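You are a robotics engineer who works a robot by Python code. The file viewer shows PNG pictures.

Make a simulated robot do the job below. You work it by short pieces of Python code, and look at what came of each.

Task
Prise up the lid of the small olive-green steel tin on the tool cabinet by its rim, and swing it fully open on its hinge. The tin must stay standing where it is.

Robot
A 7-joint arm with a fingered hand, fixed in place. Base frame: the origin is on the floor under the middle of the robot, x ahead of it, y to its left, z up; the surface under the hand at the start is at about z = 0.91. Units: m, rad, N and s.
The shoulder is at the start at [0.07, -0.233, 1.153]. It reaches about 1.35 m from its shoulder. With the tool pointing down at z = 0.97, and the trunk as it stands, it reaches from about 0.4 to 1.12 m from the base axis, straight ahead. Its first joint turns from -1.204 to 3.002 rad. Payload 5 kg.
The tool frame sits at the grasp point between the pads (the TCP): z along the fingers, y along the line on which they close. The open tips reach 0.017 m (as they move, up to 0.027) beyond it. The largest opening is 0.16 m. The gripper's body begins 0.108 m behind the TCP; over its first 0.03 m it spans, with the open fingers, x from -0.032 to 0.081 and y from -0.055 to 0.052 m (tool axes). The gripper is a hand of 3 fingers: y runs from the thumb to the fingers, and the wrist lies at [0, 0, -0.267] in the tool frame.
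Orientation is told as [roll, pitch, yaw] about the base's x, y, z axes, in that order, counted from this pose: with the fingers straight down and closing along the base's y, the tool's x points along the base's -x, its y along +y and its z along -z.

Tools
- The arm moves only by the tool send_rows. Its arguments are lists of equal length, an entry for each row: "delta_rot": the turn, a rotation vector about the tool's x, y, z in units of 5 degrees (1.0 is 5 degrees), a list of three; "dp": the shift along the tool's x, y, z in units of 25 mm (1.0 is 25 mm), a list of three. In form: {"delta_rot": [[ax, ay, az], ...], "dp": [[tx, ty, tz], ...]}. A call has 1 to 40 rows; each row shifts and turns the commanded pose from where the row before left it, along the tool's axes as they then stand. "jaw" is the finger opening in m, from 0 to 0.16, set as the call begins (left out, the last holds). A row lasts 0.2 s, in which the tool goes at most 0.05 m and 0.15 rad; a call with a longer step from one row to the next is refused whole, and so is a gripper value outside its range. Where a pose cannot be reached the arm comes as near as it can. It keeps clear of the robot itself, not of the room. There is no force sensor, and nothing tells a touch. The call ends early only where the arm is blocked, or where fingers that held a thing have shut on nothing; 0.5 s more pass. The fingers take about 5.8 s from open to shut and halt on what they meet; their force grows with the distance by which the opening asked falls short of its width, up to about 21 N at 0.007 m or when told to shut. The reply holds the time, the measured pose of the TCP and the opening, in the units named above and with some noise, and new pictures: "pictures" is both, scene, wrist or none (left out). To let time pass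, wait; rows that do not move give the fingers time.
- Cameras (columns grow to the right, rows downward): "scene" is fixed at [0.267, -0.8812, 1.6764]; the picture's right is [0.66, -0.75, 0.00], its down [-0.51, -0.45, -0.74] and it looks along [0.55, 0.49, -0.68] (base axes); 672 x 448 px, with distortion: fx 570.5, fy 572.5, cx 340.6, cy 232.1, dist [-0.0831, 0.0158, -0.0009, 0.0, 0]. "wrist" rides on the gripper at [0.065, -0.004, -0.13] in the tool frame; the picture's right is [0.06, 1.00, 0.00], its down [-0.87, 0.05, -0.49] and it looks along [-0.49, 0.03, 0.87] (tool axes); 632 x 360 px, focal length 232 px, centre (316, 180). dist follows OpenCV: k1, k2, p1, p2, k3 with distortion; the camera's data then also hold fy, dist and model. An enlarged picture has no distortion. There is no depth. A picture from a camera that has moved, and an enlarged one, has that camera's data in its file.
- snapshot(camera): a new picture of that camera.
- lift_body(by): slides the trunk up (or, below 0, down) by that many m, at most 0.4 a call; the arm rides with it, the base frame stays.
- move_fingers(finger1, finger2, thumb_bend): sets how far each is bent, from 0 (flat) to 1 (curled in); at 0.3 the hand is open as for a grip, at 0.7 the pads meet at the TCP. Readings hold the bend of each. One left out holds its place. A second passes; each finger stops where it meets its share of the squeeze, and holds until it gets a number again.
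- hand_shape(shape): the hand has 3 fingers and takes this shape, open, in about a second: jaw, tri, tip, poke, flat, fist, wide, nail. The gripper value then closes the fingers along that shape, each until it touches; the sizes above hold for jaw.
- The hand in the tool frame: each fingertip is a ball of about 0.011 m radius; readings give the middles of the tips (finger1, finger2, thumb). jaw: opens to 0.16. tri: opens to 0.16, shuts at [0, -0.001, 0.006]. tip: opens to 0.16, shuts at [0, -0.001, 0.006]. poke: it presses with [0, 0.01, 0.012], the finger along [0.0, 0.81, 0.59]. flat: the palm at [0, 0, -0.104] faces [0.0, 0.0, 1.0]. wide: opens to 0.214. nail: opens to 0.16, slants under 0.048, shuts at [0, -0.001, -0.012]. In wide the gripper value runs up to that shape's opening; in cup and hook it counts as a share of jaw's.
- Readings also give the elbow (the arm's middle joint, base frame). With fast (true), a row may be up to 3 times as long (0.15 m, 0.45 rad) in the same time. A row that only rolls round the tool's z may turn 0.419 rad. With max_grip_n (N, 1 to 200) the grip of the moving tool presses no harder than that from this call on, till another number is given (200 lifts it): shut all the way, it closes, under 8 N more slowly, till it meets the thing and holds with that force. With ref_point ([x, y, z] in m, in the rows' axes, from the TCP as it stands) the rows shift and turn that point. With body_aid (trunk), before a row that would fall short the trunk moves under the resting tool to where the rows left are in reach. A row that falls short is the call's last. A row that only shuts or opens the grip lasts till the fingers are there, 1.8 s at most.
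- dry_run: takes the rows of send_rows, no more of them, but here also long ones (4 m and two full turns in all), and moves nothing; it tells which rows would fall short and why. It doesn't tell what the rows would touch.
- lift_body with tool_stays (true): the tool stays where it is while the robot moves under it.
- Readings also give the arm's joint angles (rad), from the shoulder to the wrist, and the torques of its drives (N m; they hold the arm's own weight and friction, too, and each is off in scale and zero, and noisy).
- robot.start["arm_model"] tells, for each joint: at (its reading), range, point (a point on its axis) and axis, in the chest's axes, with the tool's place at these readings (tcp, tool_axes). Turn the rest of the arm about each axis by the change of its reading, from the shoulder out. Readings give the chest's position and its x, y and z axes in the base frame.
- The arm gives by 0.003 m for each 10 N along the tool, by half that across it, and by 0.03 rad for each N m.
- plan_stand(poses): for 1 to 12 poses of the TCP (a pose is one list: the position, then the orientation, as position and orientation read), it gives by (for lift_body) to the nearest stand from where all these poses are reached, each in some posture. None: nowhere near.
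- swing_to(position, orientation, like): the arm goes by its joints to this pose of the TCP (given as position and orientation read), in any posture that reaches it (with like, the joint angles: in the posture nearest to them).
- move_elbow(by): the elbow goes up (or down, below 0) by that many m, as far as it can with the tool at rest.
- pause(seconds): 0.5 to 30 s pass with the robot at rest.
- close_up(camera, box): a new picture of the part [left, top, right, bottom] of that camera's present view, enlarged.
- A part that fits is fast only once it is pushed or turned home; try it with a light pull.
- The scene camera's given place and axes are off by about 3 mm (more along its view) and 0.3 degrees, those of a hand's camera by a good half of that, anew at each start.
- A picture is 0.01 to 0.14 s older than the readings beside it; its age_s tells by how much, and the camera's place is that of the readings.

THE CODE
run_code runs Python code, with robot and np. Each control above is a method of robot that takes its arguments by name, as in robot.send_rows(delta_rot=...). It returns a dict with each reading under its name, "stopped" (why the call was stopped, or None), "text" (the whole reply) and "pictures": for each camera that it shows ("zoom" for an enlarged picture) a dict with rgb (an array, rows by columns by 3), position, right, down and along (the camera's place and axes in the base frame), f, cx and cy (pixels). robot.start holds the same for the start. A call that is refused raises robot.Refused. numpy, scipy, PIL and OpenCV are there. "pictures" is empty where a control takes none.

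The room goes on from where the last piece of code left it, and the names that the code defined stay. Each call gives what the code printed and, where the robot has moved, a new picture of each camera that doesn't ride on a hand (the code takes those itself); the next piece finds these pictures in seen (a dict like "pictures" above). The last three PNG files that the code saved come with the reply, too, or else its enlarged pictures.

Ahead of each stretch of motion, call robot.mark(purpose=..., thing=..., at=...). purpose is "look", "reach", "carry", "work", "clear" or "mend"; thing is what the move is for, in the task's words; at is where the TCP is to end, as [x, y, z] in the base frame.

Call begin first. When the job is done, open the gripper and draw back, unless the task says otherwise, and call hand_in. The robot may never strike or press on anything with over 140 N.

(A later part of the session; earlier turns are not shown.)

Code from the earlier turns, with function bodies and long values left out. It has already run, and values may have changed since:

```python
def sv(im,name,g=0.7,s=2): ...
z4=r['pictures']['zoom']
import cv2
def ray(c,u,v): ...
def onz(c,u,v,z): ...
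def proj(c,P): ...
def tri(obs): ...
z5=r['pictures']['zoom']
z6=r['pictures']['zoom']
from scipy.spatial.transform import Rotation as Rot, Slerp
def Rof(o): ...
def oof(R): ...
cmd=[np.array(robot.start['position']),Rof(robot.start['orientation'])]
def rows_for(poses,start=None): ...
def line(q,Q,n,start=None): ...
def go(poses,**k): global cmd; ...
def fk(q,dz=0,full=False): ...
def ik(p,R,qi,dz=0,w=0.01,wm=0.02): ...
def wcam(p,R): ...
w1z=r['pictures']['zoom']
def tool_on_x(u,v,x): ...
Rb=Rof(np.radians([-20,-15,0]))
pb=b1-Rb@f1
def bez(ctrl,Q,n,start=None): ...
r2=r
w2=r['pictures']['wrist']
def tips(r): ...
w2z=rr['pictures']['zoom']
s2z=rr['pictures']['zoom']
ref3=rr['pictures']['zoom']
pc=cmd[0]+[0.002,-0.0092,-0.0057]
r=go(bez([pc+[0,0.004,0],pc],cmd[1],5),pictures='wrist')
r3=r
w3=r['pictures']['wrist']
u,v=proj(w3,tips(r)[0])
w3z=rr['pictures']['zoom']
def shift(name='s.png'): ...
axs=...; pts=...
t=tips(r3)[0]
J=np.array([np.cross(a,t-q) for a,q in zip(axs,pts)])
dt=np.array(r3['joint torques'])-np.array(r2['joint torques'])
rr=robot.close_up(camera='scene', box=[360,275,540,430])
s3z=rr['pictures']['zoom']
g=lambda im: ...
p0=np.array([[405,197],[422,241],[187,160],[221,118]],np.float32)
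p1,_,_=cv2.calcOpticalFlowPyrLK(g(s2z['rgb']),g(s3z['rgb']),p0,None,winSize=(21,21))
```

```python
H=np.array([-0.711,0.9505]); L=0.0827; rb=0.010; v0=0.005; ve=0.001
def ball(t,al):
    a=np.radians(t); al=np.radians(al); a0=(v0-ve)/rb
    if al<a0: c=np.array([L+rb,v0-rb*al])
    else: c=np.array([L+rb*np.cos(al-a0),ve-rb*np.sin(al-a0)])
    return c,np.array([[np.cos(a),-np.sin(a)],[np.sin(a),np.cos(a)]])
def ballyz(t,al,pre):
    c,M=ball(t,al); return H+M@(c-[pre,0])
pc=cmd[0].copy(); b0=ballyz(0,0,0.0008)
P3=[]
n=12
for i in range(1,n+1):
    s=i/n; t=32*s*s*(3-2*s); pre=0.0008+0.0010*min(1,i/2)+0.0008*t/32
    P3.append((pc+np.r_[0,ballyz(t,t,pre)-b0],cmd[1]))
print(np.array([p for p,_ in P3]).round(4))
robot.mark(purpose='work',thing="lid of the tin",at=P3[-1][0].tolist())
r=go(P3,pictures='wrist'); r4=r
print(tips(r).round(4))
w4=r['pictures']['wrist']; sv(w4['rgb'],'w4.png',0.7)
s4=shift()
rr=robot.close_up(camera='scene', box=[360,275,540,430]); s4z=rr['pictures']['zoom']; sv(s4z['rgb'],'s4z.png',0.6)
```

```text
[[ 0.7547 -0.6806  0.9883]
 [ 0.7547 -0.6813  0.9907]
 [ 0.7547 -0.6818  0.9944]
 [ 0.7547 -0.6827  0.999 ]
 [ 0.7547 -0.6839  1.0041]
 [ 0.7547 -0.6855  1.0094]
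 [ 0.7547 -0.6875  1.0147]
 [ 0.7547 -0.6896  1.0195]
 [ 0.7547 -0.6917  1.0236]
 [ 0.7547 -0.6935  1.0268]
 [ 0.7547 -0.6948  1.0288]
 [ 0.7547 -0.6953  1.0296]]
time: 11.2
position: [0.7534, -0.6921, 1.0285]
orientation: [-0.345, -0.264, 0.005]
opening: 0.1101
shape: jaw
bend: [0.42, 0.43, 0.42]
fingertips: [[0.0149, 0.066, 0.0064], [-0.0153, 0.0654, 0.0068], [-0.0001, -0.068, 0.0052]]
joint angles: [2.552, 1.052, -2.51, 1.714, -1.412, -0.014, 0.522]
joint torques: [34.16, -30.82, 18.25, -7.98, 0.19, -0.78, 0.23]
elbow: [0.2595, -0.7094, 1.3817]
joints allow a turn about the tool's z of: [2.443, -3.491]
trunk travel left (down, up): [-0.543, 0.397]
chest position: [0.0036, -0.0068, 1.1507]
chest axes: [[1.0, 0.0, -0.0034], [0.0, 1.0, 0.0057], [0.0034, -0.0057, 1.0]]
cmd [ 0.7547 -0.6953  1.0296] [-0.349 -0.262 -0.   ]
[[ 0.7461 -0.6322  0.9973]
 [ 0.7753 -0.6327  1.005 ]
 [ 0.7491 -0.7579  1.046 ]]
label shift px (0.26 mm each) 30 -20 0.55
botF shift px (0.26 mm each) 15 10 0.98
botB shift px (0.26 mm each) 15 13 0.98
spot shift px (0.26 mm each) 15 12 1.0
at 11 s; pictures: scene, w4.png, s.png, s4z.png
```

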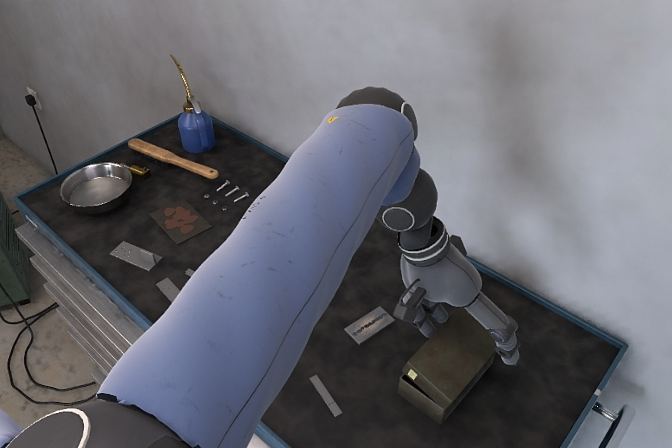

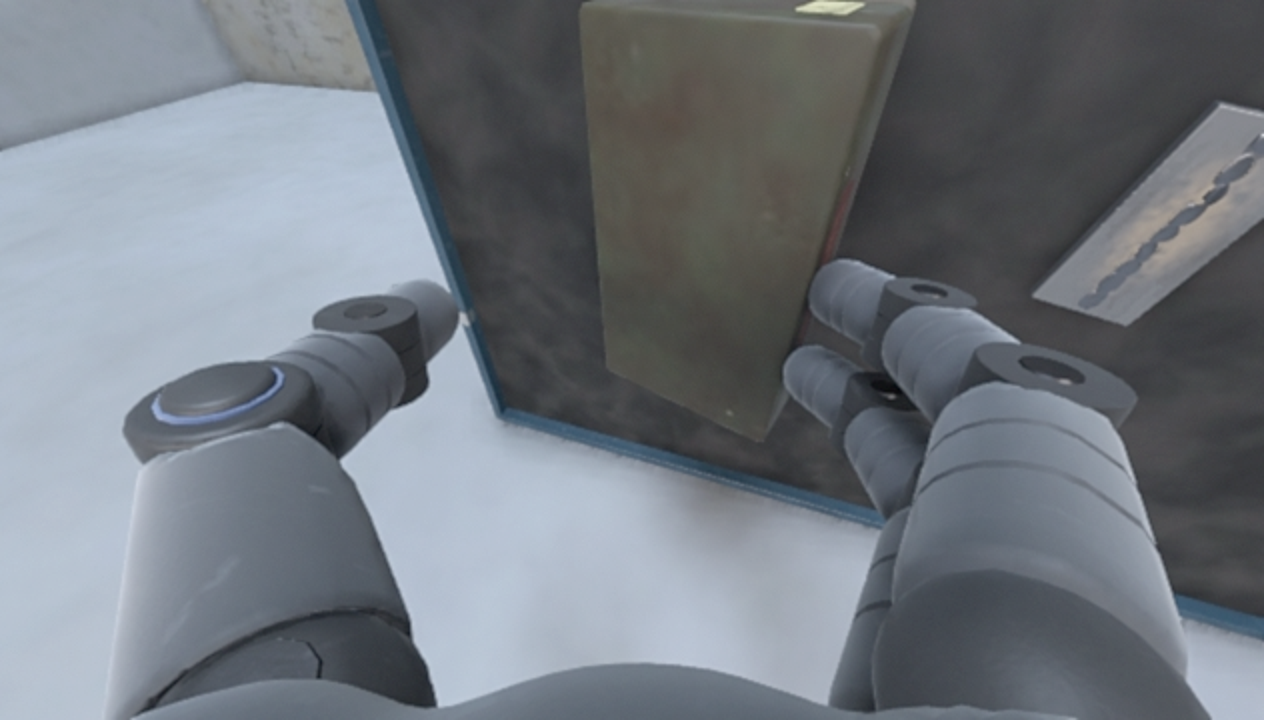

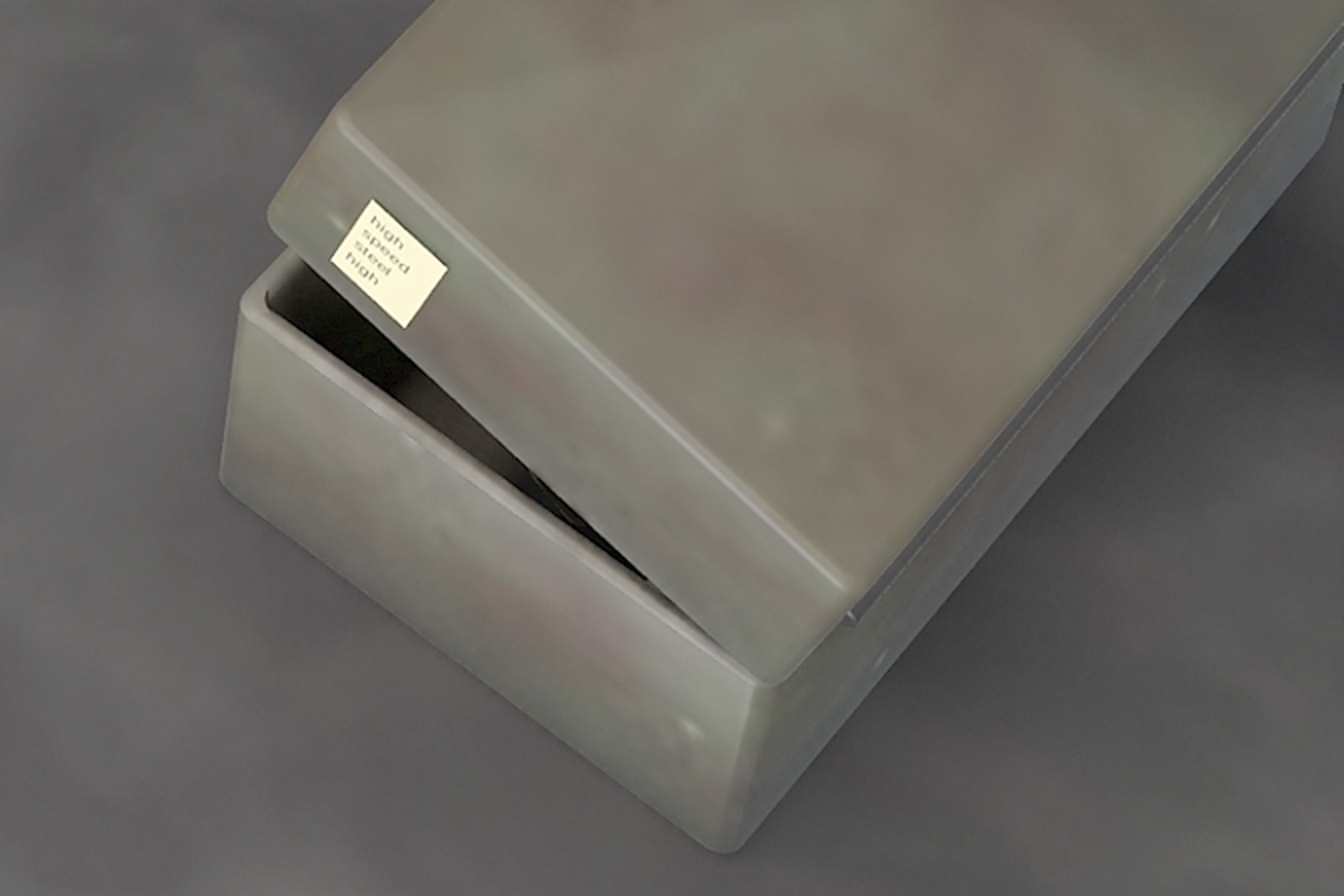

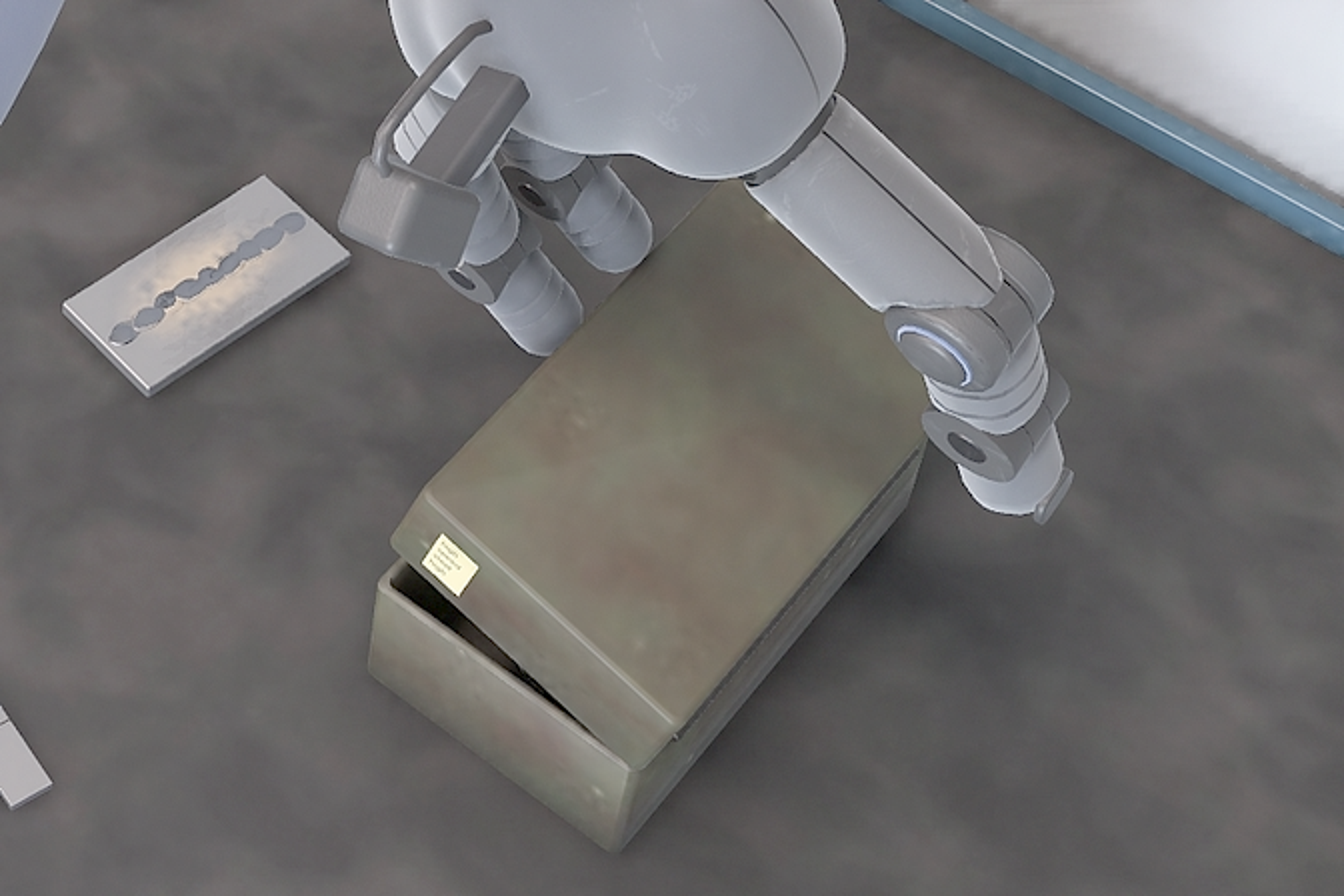

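```python
def onx(c,u,v,x):
    p,d=ray(c,u,v); return p+d*(x-p[0])/d[0]
XL=0.676
lab0=np.array([onx(ref3,u/2,v/2,XL)[1:] for u,v in [(274,221),(351,275),(339,357),(262,301)]])
lab4=np.array([onx(s4,u/2,v/2,XL)[1:] for u,v in [(373,199),(447,267),(406,327),(331,259)]])
def fit(A,B):
    a=A-A.mean(0);b=B-B.mean(0);t=np.arctan2((a[:,0]*b[:,1]-a[:,1]*b[:,0]).sum(),(a*b).sum());M=np.array([[np.cos(t),-np.sin(t)],[np.sin(t),np.cos(t)]]);return np.degrees(t),M,B.mean(0)-M@A.mean(0)
print(lab0,lab4)
sp0=onx(ref3,660/2,703/2,0.677); sp4=onz(s4,690/2,727/2,sp0[2]); print(sp0,sp4-sp0)
print(onz(s4,222/2,480/2,0.911)-onz(ref3,192/2,460/2,0.911), onz(s4,1328/2,146/2,0.911)-onz(ref3,1290/2,118/2,0.911))
A=np.vstack([lab0,onx(ref3,230/2,148/2,0.6775)[1:],onx(ref3,762/2,518/2,0.6775)[1:]]);B=np.vstack([lab4,onx(s4,343/2,118/2,0.6775)[1:],onx(s4,848/2,588/2,0.6775)[1:]])-[(sp4-sp0)[1],0]
t,M,tr=fit(A,B);print(t,np.linalg.solve(np.eye(2)-M,tr))
H4=H+[(sp4-sp0)[1],0]
for tp in (np.array([0.015,0.066,0.0064]),np.array([-0.015,0.0654,0.0068])):
    b=cmd[0]+cmd[1]@tp; print(b, M.T@(b[1:]-H4), (pc+cmd[1]@tp)[1:]-H)
print(w4['position']-w3z['position'],cmd[0]-pc)
u,v=proj(w4,tips(r4)[0])
rr=robot.close_up(camera='wrist',box=[int(u-70),int(v-45),int(u+70),int(v+70)]); w4z=rr['pictures']['zoom']; sv(w4z['rgb'],'w4z.png',0.6)
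s4b=shift()
```

```text
[[-0.63969536  0.97792037]
 [-0.65145981  0.97796018]
 [-0.65143721  0.95988004]
 [-0.63945671  0.9601175 ]] [[-0.65295515  0.99569311]
 [-0.66426604  0.99254697]
 [-0.66004512  0.9753518 ]
 [-0.64838168  0.97833922]]
[ 0.677      -0.70230359  0.93453727] [-0.00026183 -0.00462195  0.        ]
[ 0.00023001 -0.0047565   0.        ] [-0.0005501  -0.00624296  0.        ]
16.076167233731212 [-0.70770613  0.95546872]
[ 0.74763802 -0.63547534  0.99807174] [0.09018575 0.02351762] [0.09081531 0.00538297]
[ 0.77665997 -0.63617597  1.00567146] [0.091617   0.03101416] [0.09011469 0.01298269]
[-0.0021 -0.0146  0.0421] [ 0.         -0.01529066  0.04218876]
label shift px (0.26 mm each) 30 -20 0.55
botF shift px (0.26 mm each) 15 10 0.98
botB shift px (0.26 mm each) 15 13 0.98
spot shift px (0.26 mm each) 15 12 1.0
at 11 s; pictures: w4z.png, s.png
```

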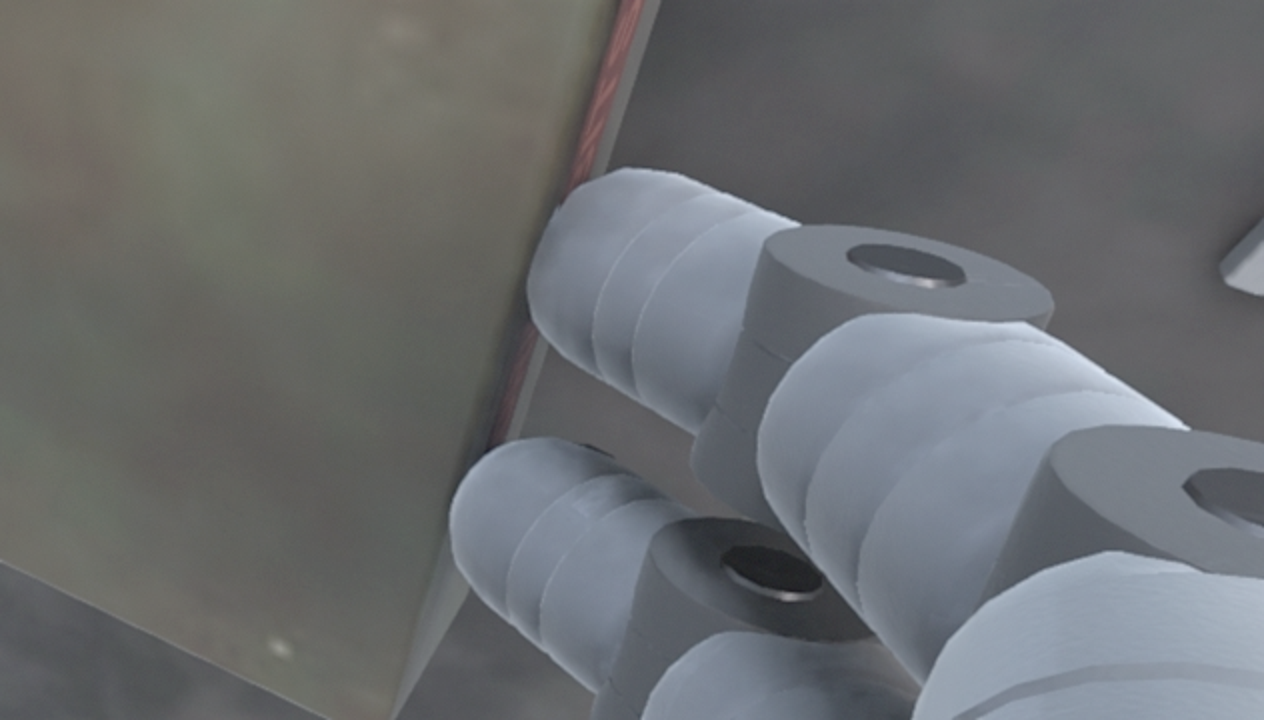

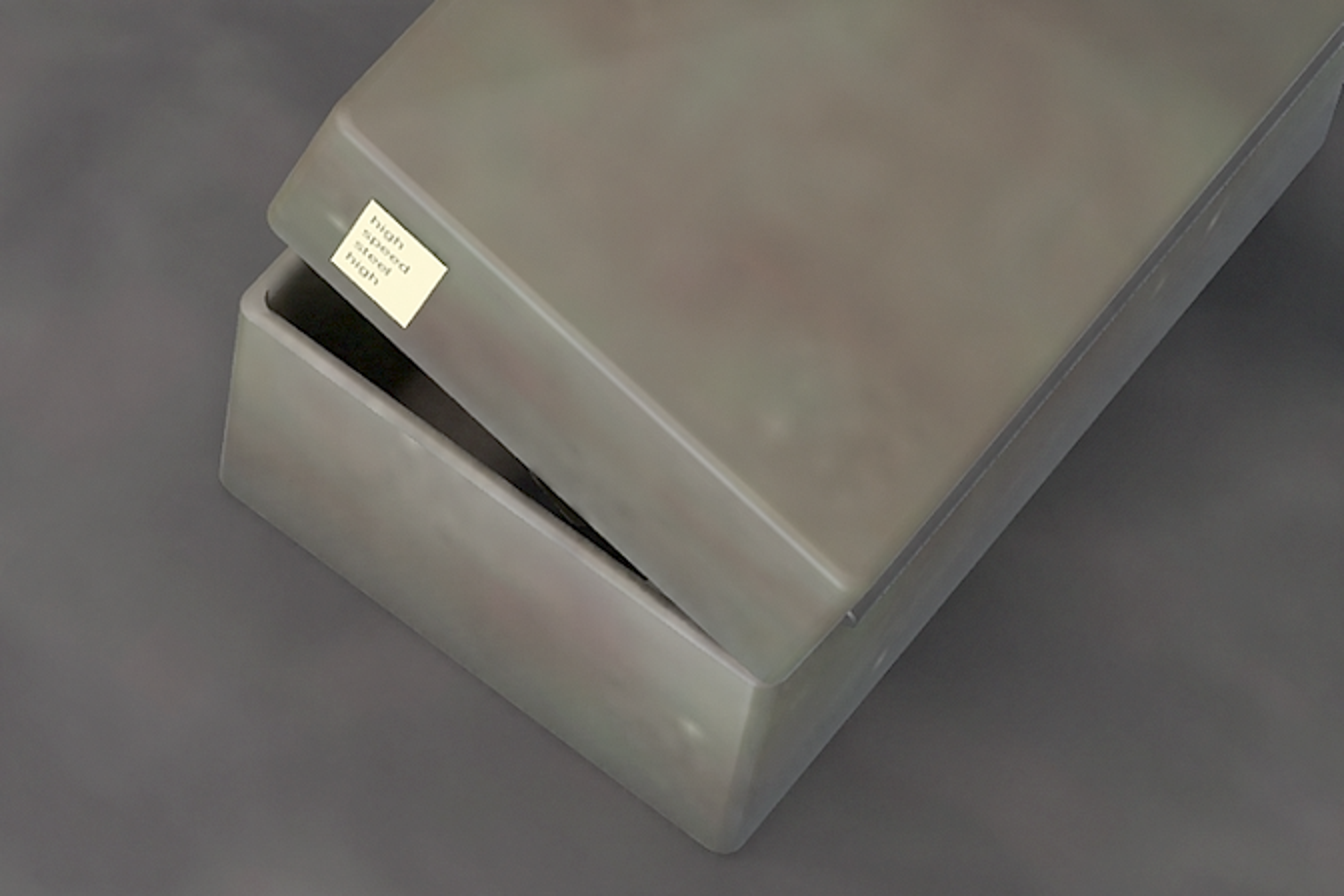

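```python
def M2(t): a=np.radians(t); return np.array([[np.cos(a),-np.sin(a)],[np.sin(a),np.cos(a)]])
H4=np.array([-0.711-0.0054,0.951]); tp1=np.array([0.015,0.066,0.0064])
b=cmd[0]+cmd[1]@tp1; t0=15; c0=M2(t0).T@(b[1:]-H4); print(c0)
P4=[];n=10;t1=38
for i in range(1,n+1):
    s=i/n; s=s*s*(3-2*s); t=t0+(t1-t0)*s
    c=c0-[0.0009*s, rb*np.radians(t-t0)]
    P4.append((cmd[0]+np.r_[0,H4+M2(t)@c-b[1:]],cmd[1]))
robot.mark(purpose='work',thing="lid of the tin",at=P4[-1][0].tolist())
r=go(P4,pictures='wrist'); r5=r
print(tips(r).round(4))
w5=r['pictures']['wrist']; sv(w5['rgb'],'w5.png',0.7)
s5=shift()
rr=robot.close_up(camera='scene', box=[360,275,540,430]); s5z=rr['pictures']['zoom']; sv(s5z['rgb'],'s5z.png',0.6)
```

```text
[0.09035028 0.02452296]
time: 13.5
position: [0.7541, -0.7162, 1.0528]
orientation: [-0.341, -0.263, 0.003]
opening: 0.1107
shape: jaw
bend: [0.42, 0.43, 0.42]
fingertips: [[0.0149, 0.066, 0.0064], [-0.0153, 0.0654, 0.0068], [0.0001, -0.0669, 0.0046]]
joint angles: [2.583, 1.054, -2.522, 1.662, -1.426, 0.007, 0.459]
joint torques: [33.17, -32.23, 17.18, -6.77, -0.02, -1.13, 0.17]
elbow: [0.2522, -0.7109, 1.3922]
joints allow a turn about the tool's z of: [2.443, -3.316]
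trunk travel left (down, up): [-0.543, 0.397]
chest position: [0.004, -0.0065, 1.153]
chest axes: [[1.0, 0.0001, -0.0033], [0.0, 1.0, 0.0056], [0.0033, -0.0056, 1.0]]
cmd [ 0.7547 -0.7184  1.0537] [-0.349 -0.262 -0.   ]
[[ 0.7468 -0.6562  1.0218]
 [ 0.776  -0.6568  1.0295]
 [ 0.7495 -0.7808  1.0702]]
label shift px (0.26 mm each) -11 30 0.28
botF shift px (0.26 mm each) 27 18 0.98
botB shift px (0.26 mm each) 29 22 0.98
spot shift px (0.26 mm each) 29 21 1.0
at 14 s; pictures: scene, w5.png, s.png, s5z.png
```

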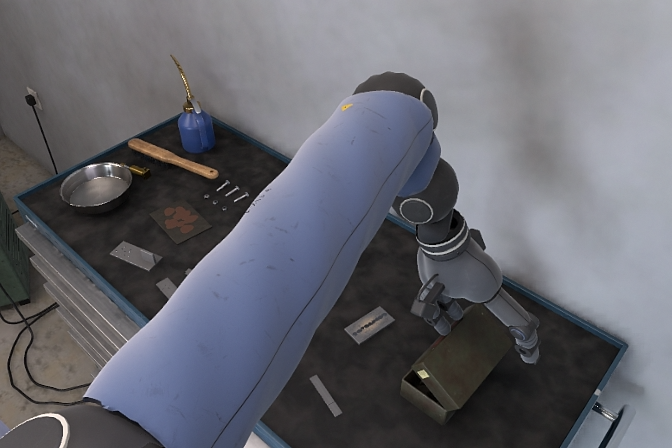

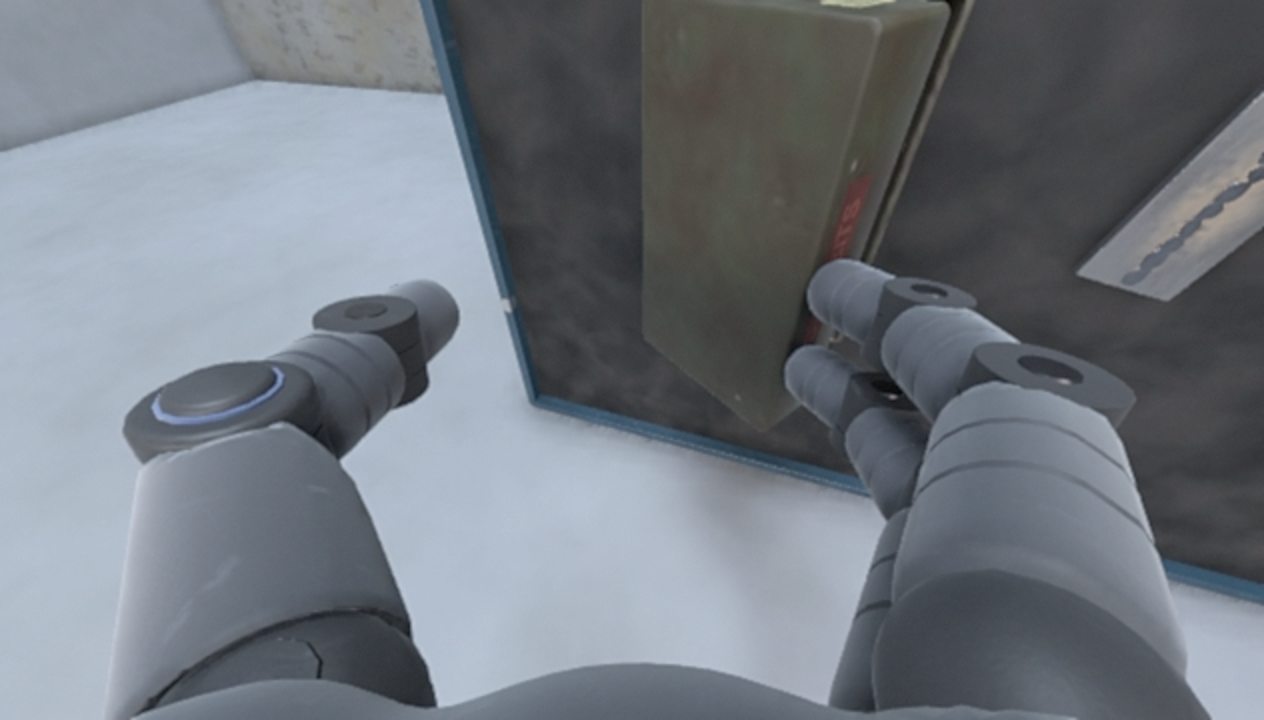

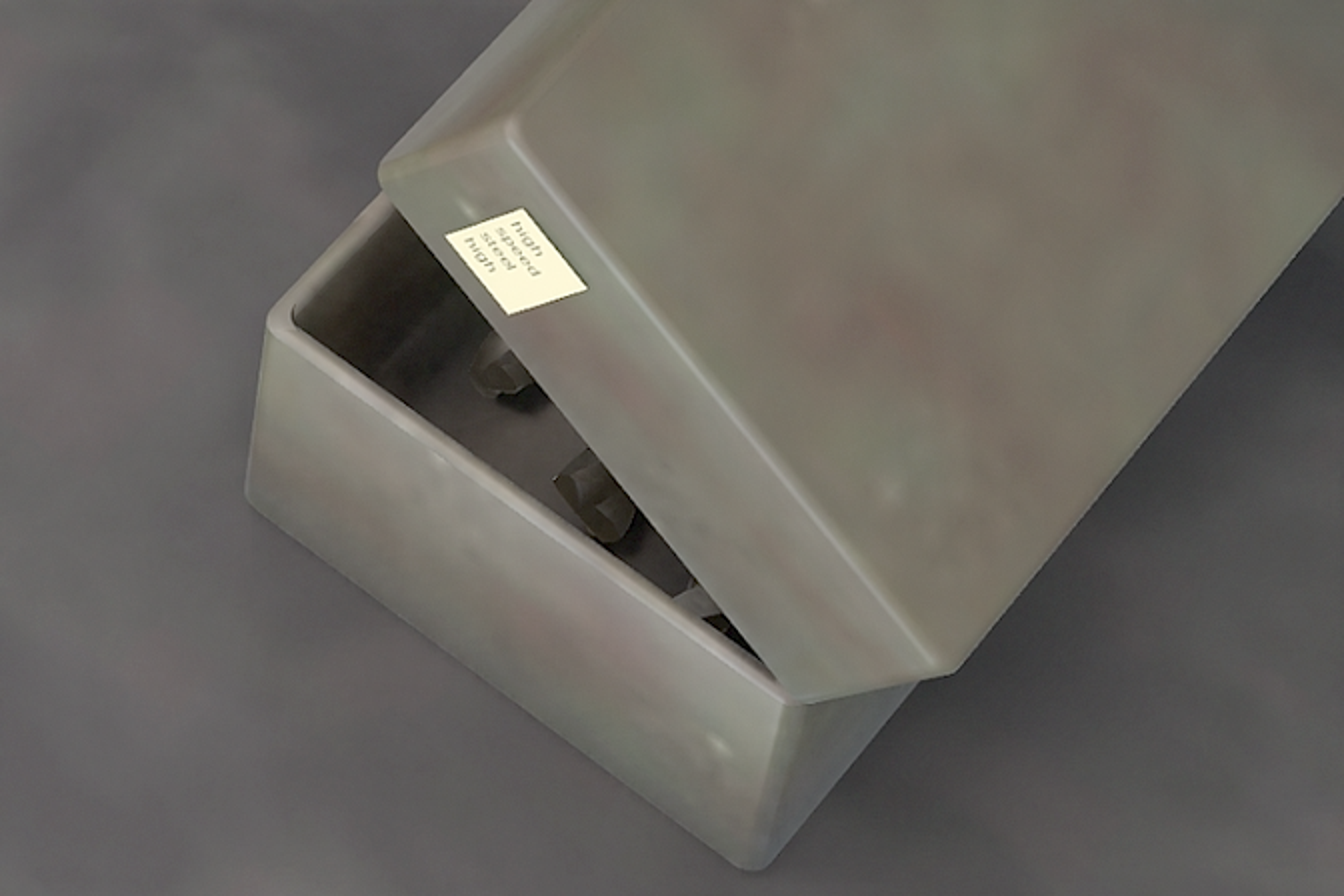

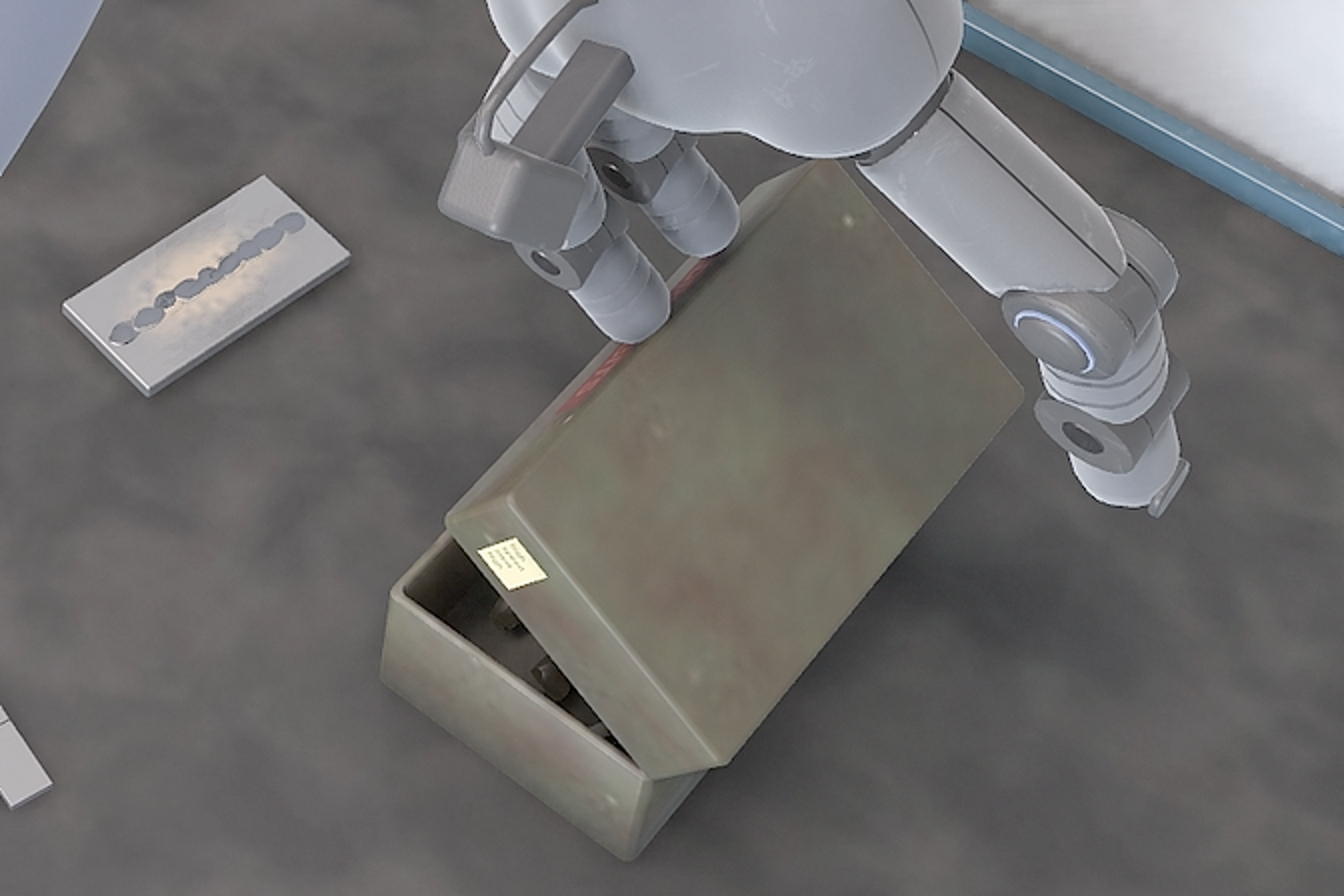

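```python
lab5=np.array([onx(s5,u/2,v/2,XL)[1:] for u,v in [(524,208),(587,289),(509,314),(445,235)]])
sp5=onz(s5,718/2,745/2,sp0[2]); print(sp5-sp0, onz(s5,246/2,497/2,0.911)-onz(ref3,192/2,460/2,0.911))
dy=(sp5-sp0)[1]
A=np.vstack([lab0,onx(ref3,230/2,148/2,0.6775)[1:],onx(ref3,762/2,518/2,0.6775)[1:]]);B=np.vstack([lab5,onx(s5,512/2,130/2,0.6775)[1:],onx(s5,938/2,666/2,0.677)[1:]])-[dy,0]
t,M,tr=fit(A,B);print(t,np.linalg.solve(np.eye(2)-M,tr)); t_,M_,tr_=fit(lab0,lab5-[dy,0]);print(t_,np.linalg.solve(np.eye(2)-M_,tr_))
spot0=np.array([0.8136,-0.6451,0.9821]); 
X,e=tri([(s5z,849/2,220/2),(w5,738/2,397/2)]);print('spot',X,e)
X,e=tri([(s5,512/2,130/2),(w5,874/2,22/2)]);print('top corner',X,e)
X,e=tri([(s5,380/2,180/2),(w5,946/2,4/2)]);print('rim corner',X,e)
X,e=tri([(s5z,569/2,419/2),(w5,854/2,165/2)]);print('front spot',X,e)
H5=np.array([-0.711+dy-0.001,0.951])
b=cmd[0]+cmd[1]@tp1; print(b,M2(t).T@(b[1:]-H5))
for rr_ in (r2,r3,r4,r5): print(rr_['joint torques'])
u,v=proj(w5,tips(r5)[0])
rr=robot.close_up(camera='wrist',box=[int(u-70),int(v-70),int(u+70),int(v+70)]); w5z=rr['pictures']['zoom']; sv(w5z['rgb'],'w5z.png',0.6)
```

```text
[-1.02019614e-05 -8.57814705e-03  0.00000000e+00] [ 0.00029491 -0.00863341  0.        ]
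33.144792887725394 [-0.71185441  0.95399712]
32.48950404976143 [-0.71274265  0.95307111]
spot [ 0.81754875 -0.68089026  1.00929936] [np.float64(0.000223897354738054), np.float64(0.00022389735473793632)]
top corner [ 0.67628703 -0.66871387  1.02514161] [np.float64(0.000803002416365676), np.float64(0.0008030024163656192)]
rim corner [ 0.67563659 -0.65271931  1.00040788] [np.float64(0.0008936251138092412), np.float64(0.0008936251138090515)]
front spot [ 0.7083687  -0.66386748  1.01928481] [np.float64(0.0011743693588668381), np.float64(0.0011743693588670075)]
[ 0.74763802 -0.65853864  1.02223217] [0.09089182 0.02572158]
[33.79, -30.58, 19.81, -6.31, 0.47, -0.57, -0.06]
[34.2, -29.3, 18.12, -4.34, 0.29, -0.24, 0.03]
[34.16, -30.82, 18.25, -7.98, 0.19, -0.78, 0.23]
[33.17, -32.23, 17.18, -6.77, -0.02, -1.13, 0.17]
at 14 s; pictures: w5z.png
```

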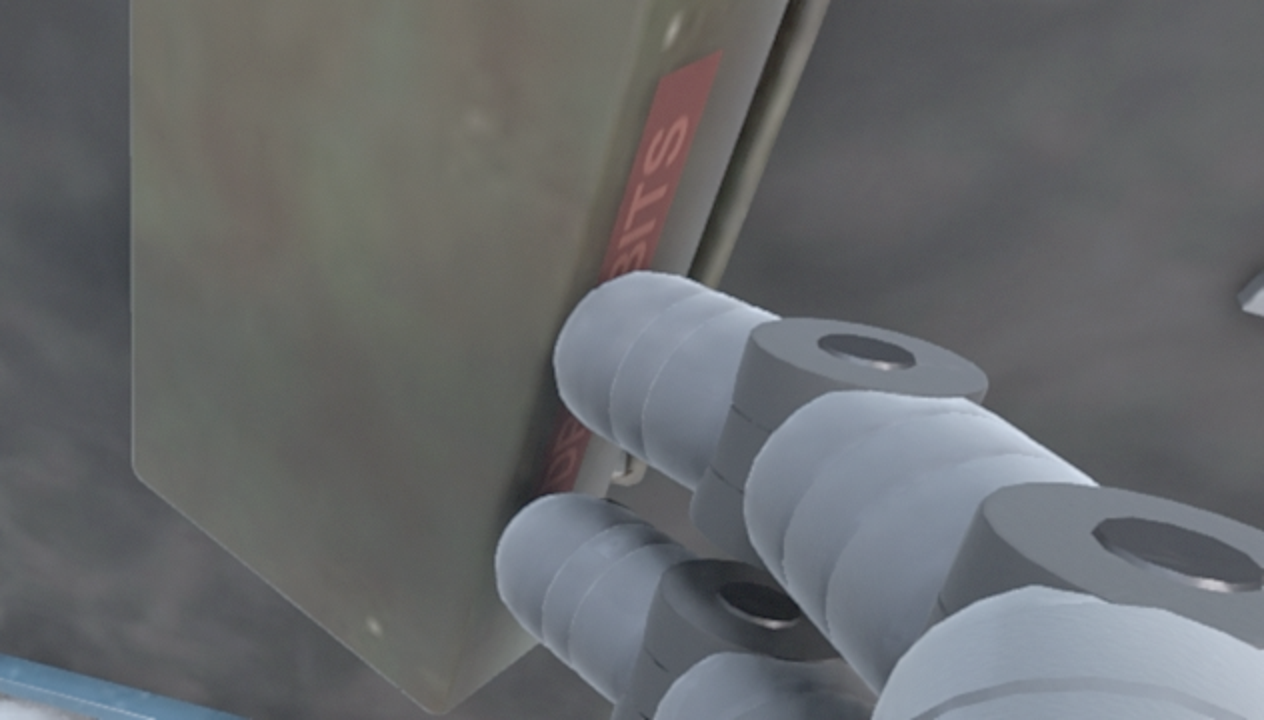

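```python
H5=np.array([-0.7206,0.9515])
def arc(Hc,t0,t1,n,du=0,roll_frac=0,R1=None):
    b=cmd[0]+cmd[1]@tp1; c0=M2(t0).T@(b[1:]-Hc); out=[]
    sl=Slerp([0,1],Rot.from_matrix([cmd[1],cmd[1] if R1 is None else R1]))
    for i in range(1,n+1):
        s=i/n; s=0.5*s+0.5*s*s*(3-2*s); t=t0+(t1-t0)*s
        d=du(s) if callable(du) else du*s
        c=c0-[d, roll_frac*rb*np.radians(t-t0)]; R=sl(s).as_matrix()
        out.append((np.r_[b[0],Hc+M2(t)@c]-R@tp1,R))
    print('c0',c0,'c1',c); return out
P5=arc(H5,33,52,13)
print(robot.dry_run(**rows_for(P5))['text'])
robot.mark(purpose='work',thing="lid of the tin",at=P5[-1][0].tolist())
r=go(P5,pictures='wrist'); r6=r
w6=r['pictures']['wrist']; sv(w6['rgb'],'w6.png',0.7)
def state(name='s.png'):
    z=robot.close_up(camera='scene', box=[385,350,505,430])['pictures']['zoom']
    g=lambda im: cv2.GaussianBlur(cv2.cvtColor(im,cv2.COLOR_RGB2GRAY).astype(np.float32),(0,0),1)
    k=z['f']/ref3['f']; Mw=np.array([[k,0,z['cx']-k*ref3['cx']],[0,k,z['cy']-k*ref3['cy']]])
    A=cv2.warpAffine(g(ref3['rgb']),Mw,(672,448));B=g(z['rgb']); out={}
    for n,(x,y,h,zz) in dict(botF=(100,228,20,0.911),botB=(348,400,24,0.913),spot=(330,351,16,0.9345)).items():
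        x,y=np.round(Mw@[x,y,1]).astype(int); T=A[y-h:y+h,x-h:x+h]; m=20; S=B[y-h-m:y+h+60,x-h-m:x+h+70]
        c=cv2.matchTemplate(S,T,cv2.TM_CCOEFF_NORMED); j,i=np.unravel_index(c.argmax(),c.shape)
        out[n]=onz(z,x+i-m,y+j-m,zz)-onz(z,x,y,zz); print(n,(out[n]*1000).round(1),round(float(c.max()),2))
    im=z['rgb'].astype(int); msk=((im[...,0]>170)&(im[...,1]>170)&(im[...,1]-im[...,2]>25)).astype(np.uint8)
    cs,_=cv2.findContours(msk,cv2.RETR_EXTERNAL,cv2.CHAIN_APPROX_NONE); t=None
    if cs:
        mo=cv2.moments(cv2.convexHull(max(cs,key=cv2.contourArea))); c=onx(z,mo['m10']/mo['m00']+.5,mo['m01']/mo['m00']+.5,XL+out['spot'][0])[1:]
        Hs=np.array([-0.7120,0.9535]); a=lab0.mean(0)-Hs; b=c-Hs-[out['spot'][1],0]
        t=np.degrees(np.arctan2(b[1],b[0])-np.arctan2(a[1],a[0])); print('lid angle',t,'radius',np.linalg.norm(a),np.linalg.norm(b))
        Hn=np.array([-0.712+out['spot'][1],0.9515]); print('ball in lid frame',M2(t).T@((cmd[0]+cmd[1]@tp1)[1:]-Hn))
    sv(z['rgb'],name,0.6); return z,out,t
s6,o6,t6=state()
```

```text
c0 [0.09057254 0.02551995] c1 [0.09057254 0.02551995]
every row is in reach
fingertips at the last pose, as now bent (base frame): [[0.747, -0.683, 1.039], [0.776, -0.685, 1.046], [0.75, -0.808, 1.087]]
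time: 16.4
position: [0.7552, -0.7416, 1.0709]
orientation: [-0.334, -0.262, -0.001]
opening: 0.1105
shape: jaw
bend: [0.43, 0.43, 0.42]
fingertips: [[0.0151, 0.065, 0.0061], [-0.0153, 0.0654, 0.0068], [0.0001, -0.0669, 0.0046]]
joint angles: [2.597, 1.063, -2.517, 1.6, -1.442, 0.021, 0.387]
joint torques: [28.17, -31.45, 16.95, -7.83, 0.57, -0.97, 0.1]
elbow: [0.2484, -0.7134, 1.3889]
joints allow a turn about the tool's z of: [2.618, -3.316]
trunk travel left (down, up): [-0.543, 0.397]
chest position: [0.0037, -0.0063, 1.1531]
chest axes: [[1.0, 0.0, -0.003], [0.0, 1.0, 0.0054], [0.003, -0.0054, 1.0]]
cmd [ 0.7547 -0.7448  1.0701] [-0.349 -0.262 -0.   ]
botF [ 0.4 -9.1  0. ] 0.98
botB [-0.1 -9.1 -0. ] 0.98
spot [ 0.1 -8.8 -0. ] 1.0
lid angle 54.0455661345399 radius 0.06826363868965786 0.0680713340898626
ball in lid frame [0.0915464  0.02210441]
at 16 s; pictures: scene, w6.png, s.png
```

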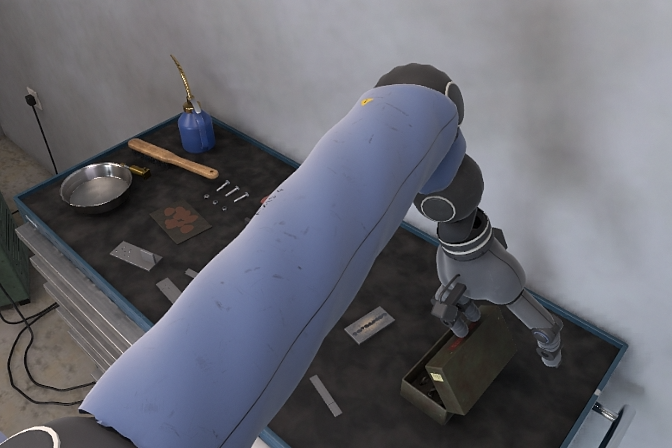

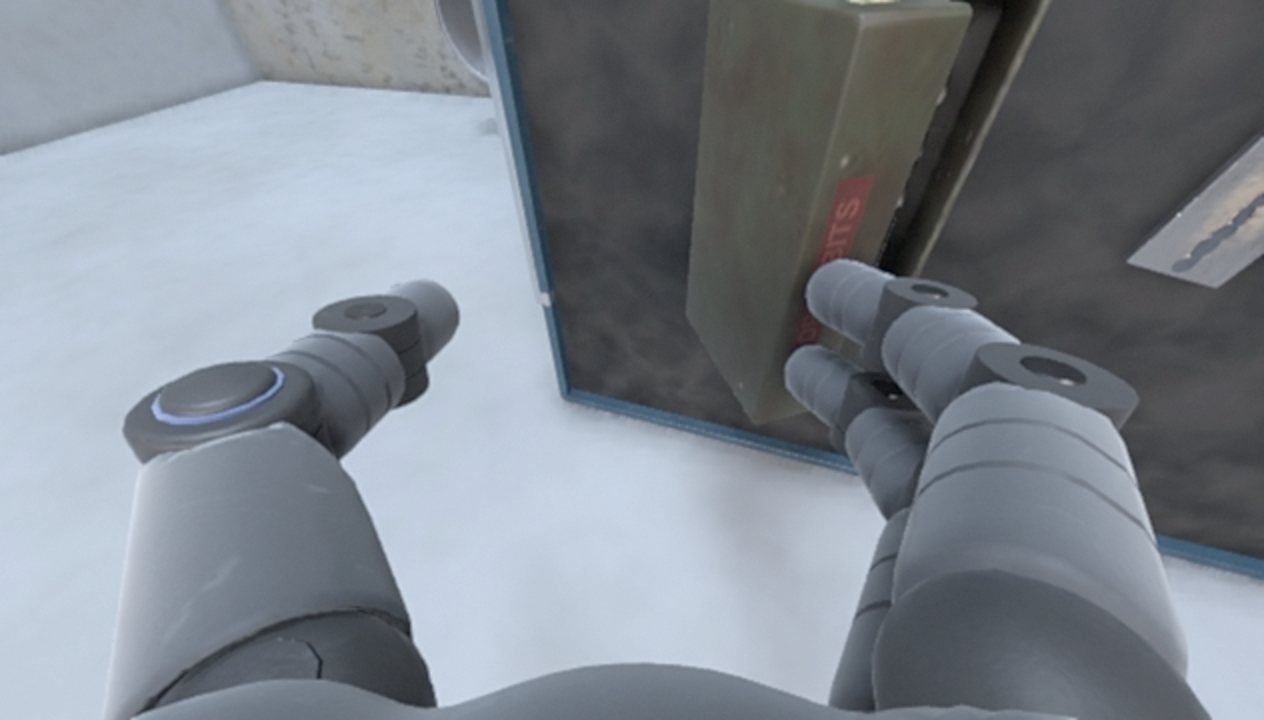

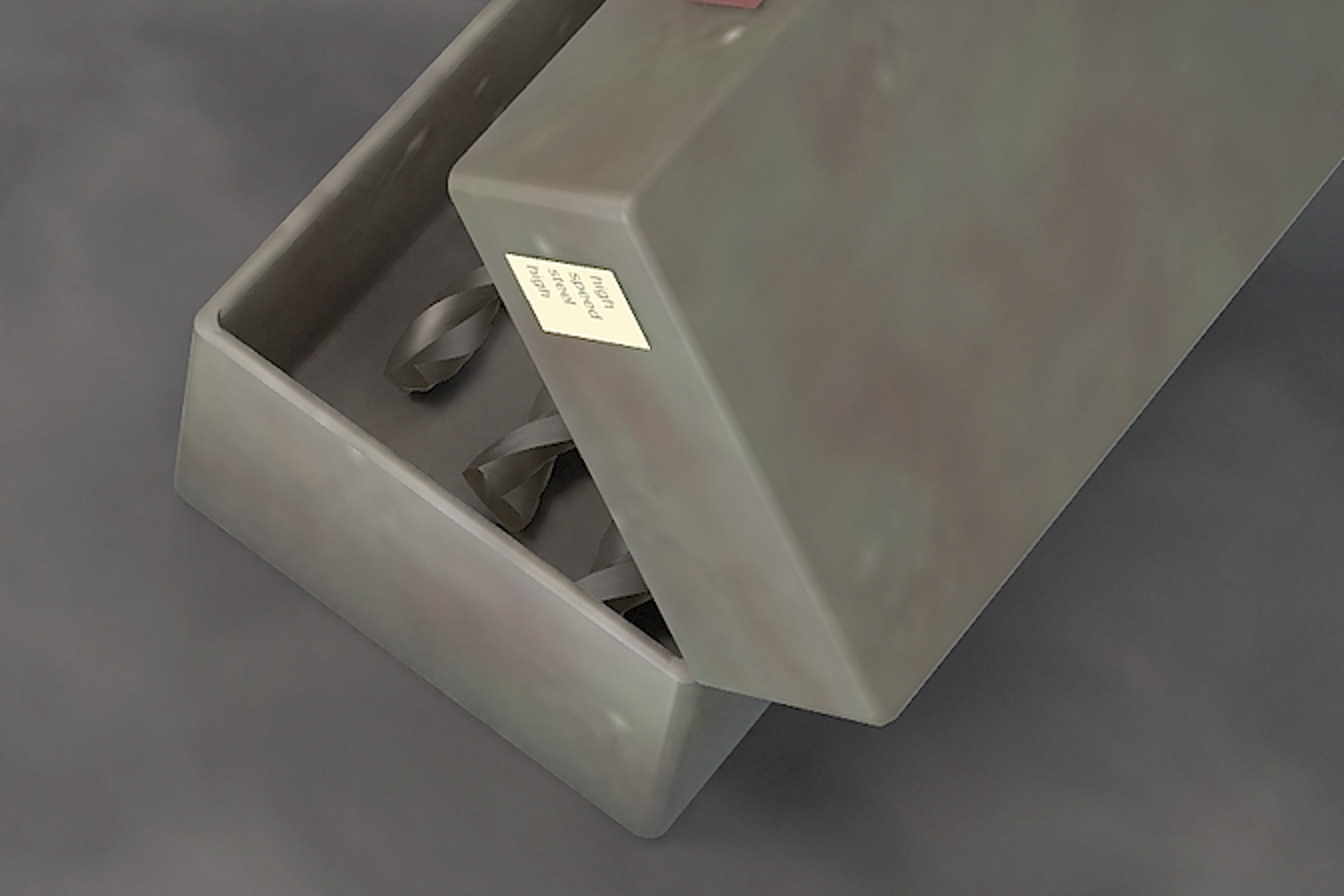

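```python
def camR(c): return np.array([c['right'],c['down'],c['along']]).T
tip_c=camR(w2).T@(pb+Rb@tp1-w2['position'])
for c,t,dy_,cc in [(w2,0,0,pb),(w3,0,0,pc),(w4,15,-0.0054,P3[-1][0]),(w5,33,-0.0096,P4[-1][0]),(w6,54,-0.0098,P5[-1][0])]:
    b=c['position']+camR(c)@tip_c
    print(t,(b-(cc+Rb@tp1)).round(4),(M2(t).T@(b[1:]-[-0.711+dy_,0.9515])).round(4),Rot.from_matrix(camR(c)@camR(w2).T).as_rotvec().round(4))
for o in ([-20,-15,0],[-20,-22,0],[-10,-22,0]):
    P6=arc(np.array([-0.7208,0.9515]),54,115,20,du=0.0015,roll_frac=1,R1=Rof(np.radians(o)))
    print(o,robot.dry_run(**rows_for(P6))['text'])
u,v=proj(w6,tips(r6)[0])
rr=robot.close_up(camera='wrist',box=[int(u-60),int(v-70),int(u+70),int(v+70)]); w6z=rr['pictures']['zoom']; sv(w6z['rgb'],'w6z.png',0.6)
rr=robot.close_up(camera='scene', box=[415,298,527,373]); s6z=rr['pictures']['zoom']; sv(s6z['rgb'],'s6z.png',0.6)
```

```text
0 [-0. -0.  0.] [0.1    0.0101] [-0.  0.  0.]
0 [ 0.0009  0.     -0.0003] [0.0908 0.0041] [0.     0.0008 0.0001]
15 [-0.0011  0.0013 -0.0002] [0.0914 0.0235] [ 0.0038 -0.0005  0.0009]
33 [-0.0006  0.0013  0.0008] [0.0921 0.0255] [0.0033 0.0009 0.0011]
54 [-0.0005  0.001   0.0012] [0.0931 0.0221] [0.0101 0.0032 0.0006]
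c0 [0.09152555 0.02218166] c1 [0.09002555 0.01153516]
[-20, -15, 0] every row is in reach
fingertips at the last pose, as now bent (base frame): [[0.747, -0.769, 1.029], [0.776, -0.769, 1.036], [0.75, -0.893, 1.077]]
c0 [0.09152555 0.02218166] c1 [0.09002555 0.01153516]
[-20, -22, 0] every row is in reach
fingertips at the last pose, as now bent (base frame): [[0.747, -0.769, 1.029], [0.775, -0.769, 1.039], [0.744, -0.892, 1.077]]
c0 [0.09152555 0.02218166] c1 [0.09002555 0.01153516]
[-10, -22, 0] every row is in reach
fingertips at the last pose, as now bent (base frame): [[0.747, -0.769, 1.028], [0.775, -0.769, 1.039], [0.752, -0.899, 1.056]]
at 16 s; pictures: scene, w6z.png, s6z.png
```

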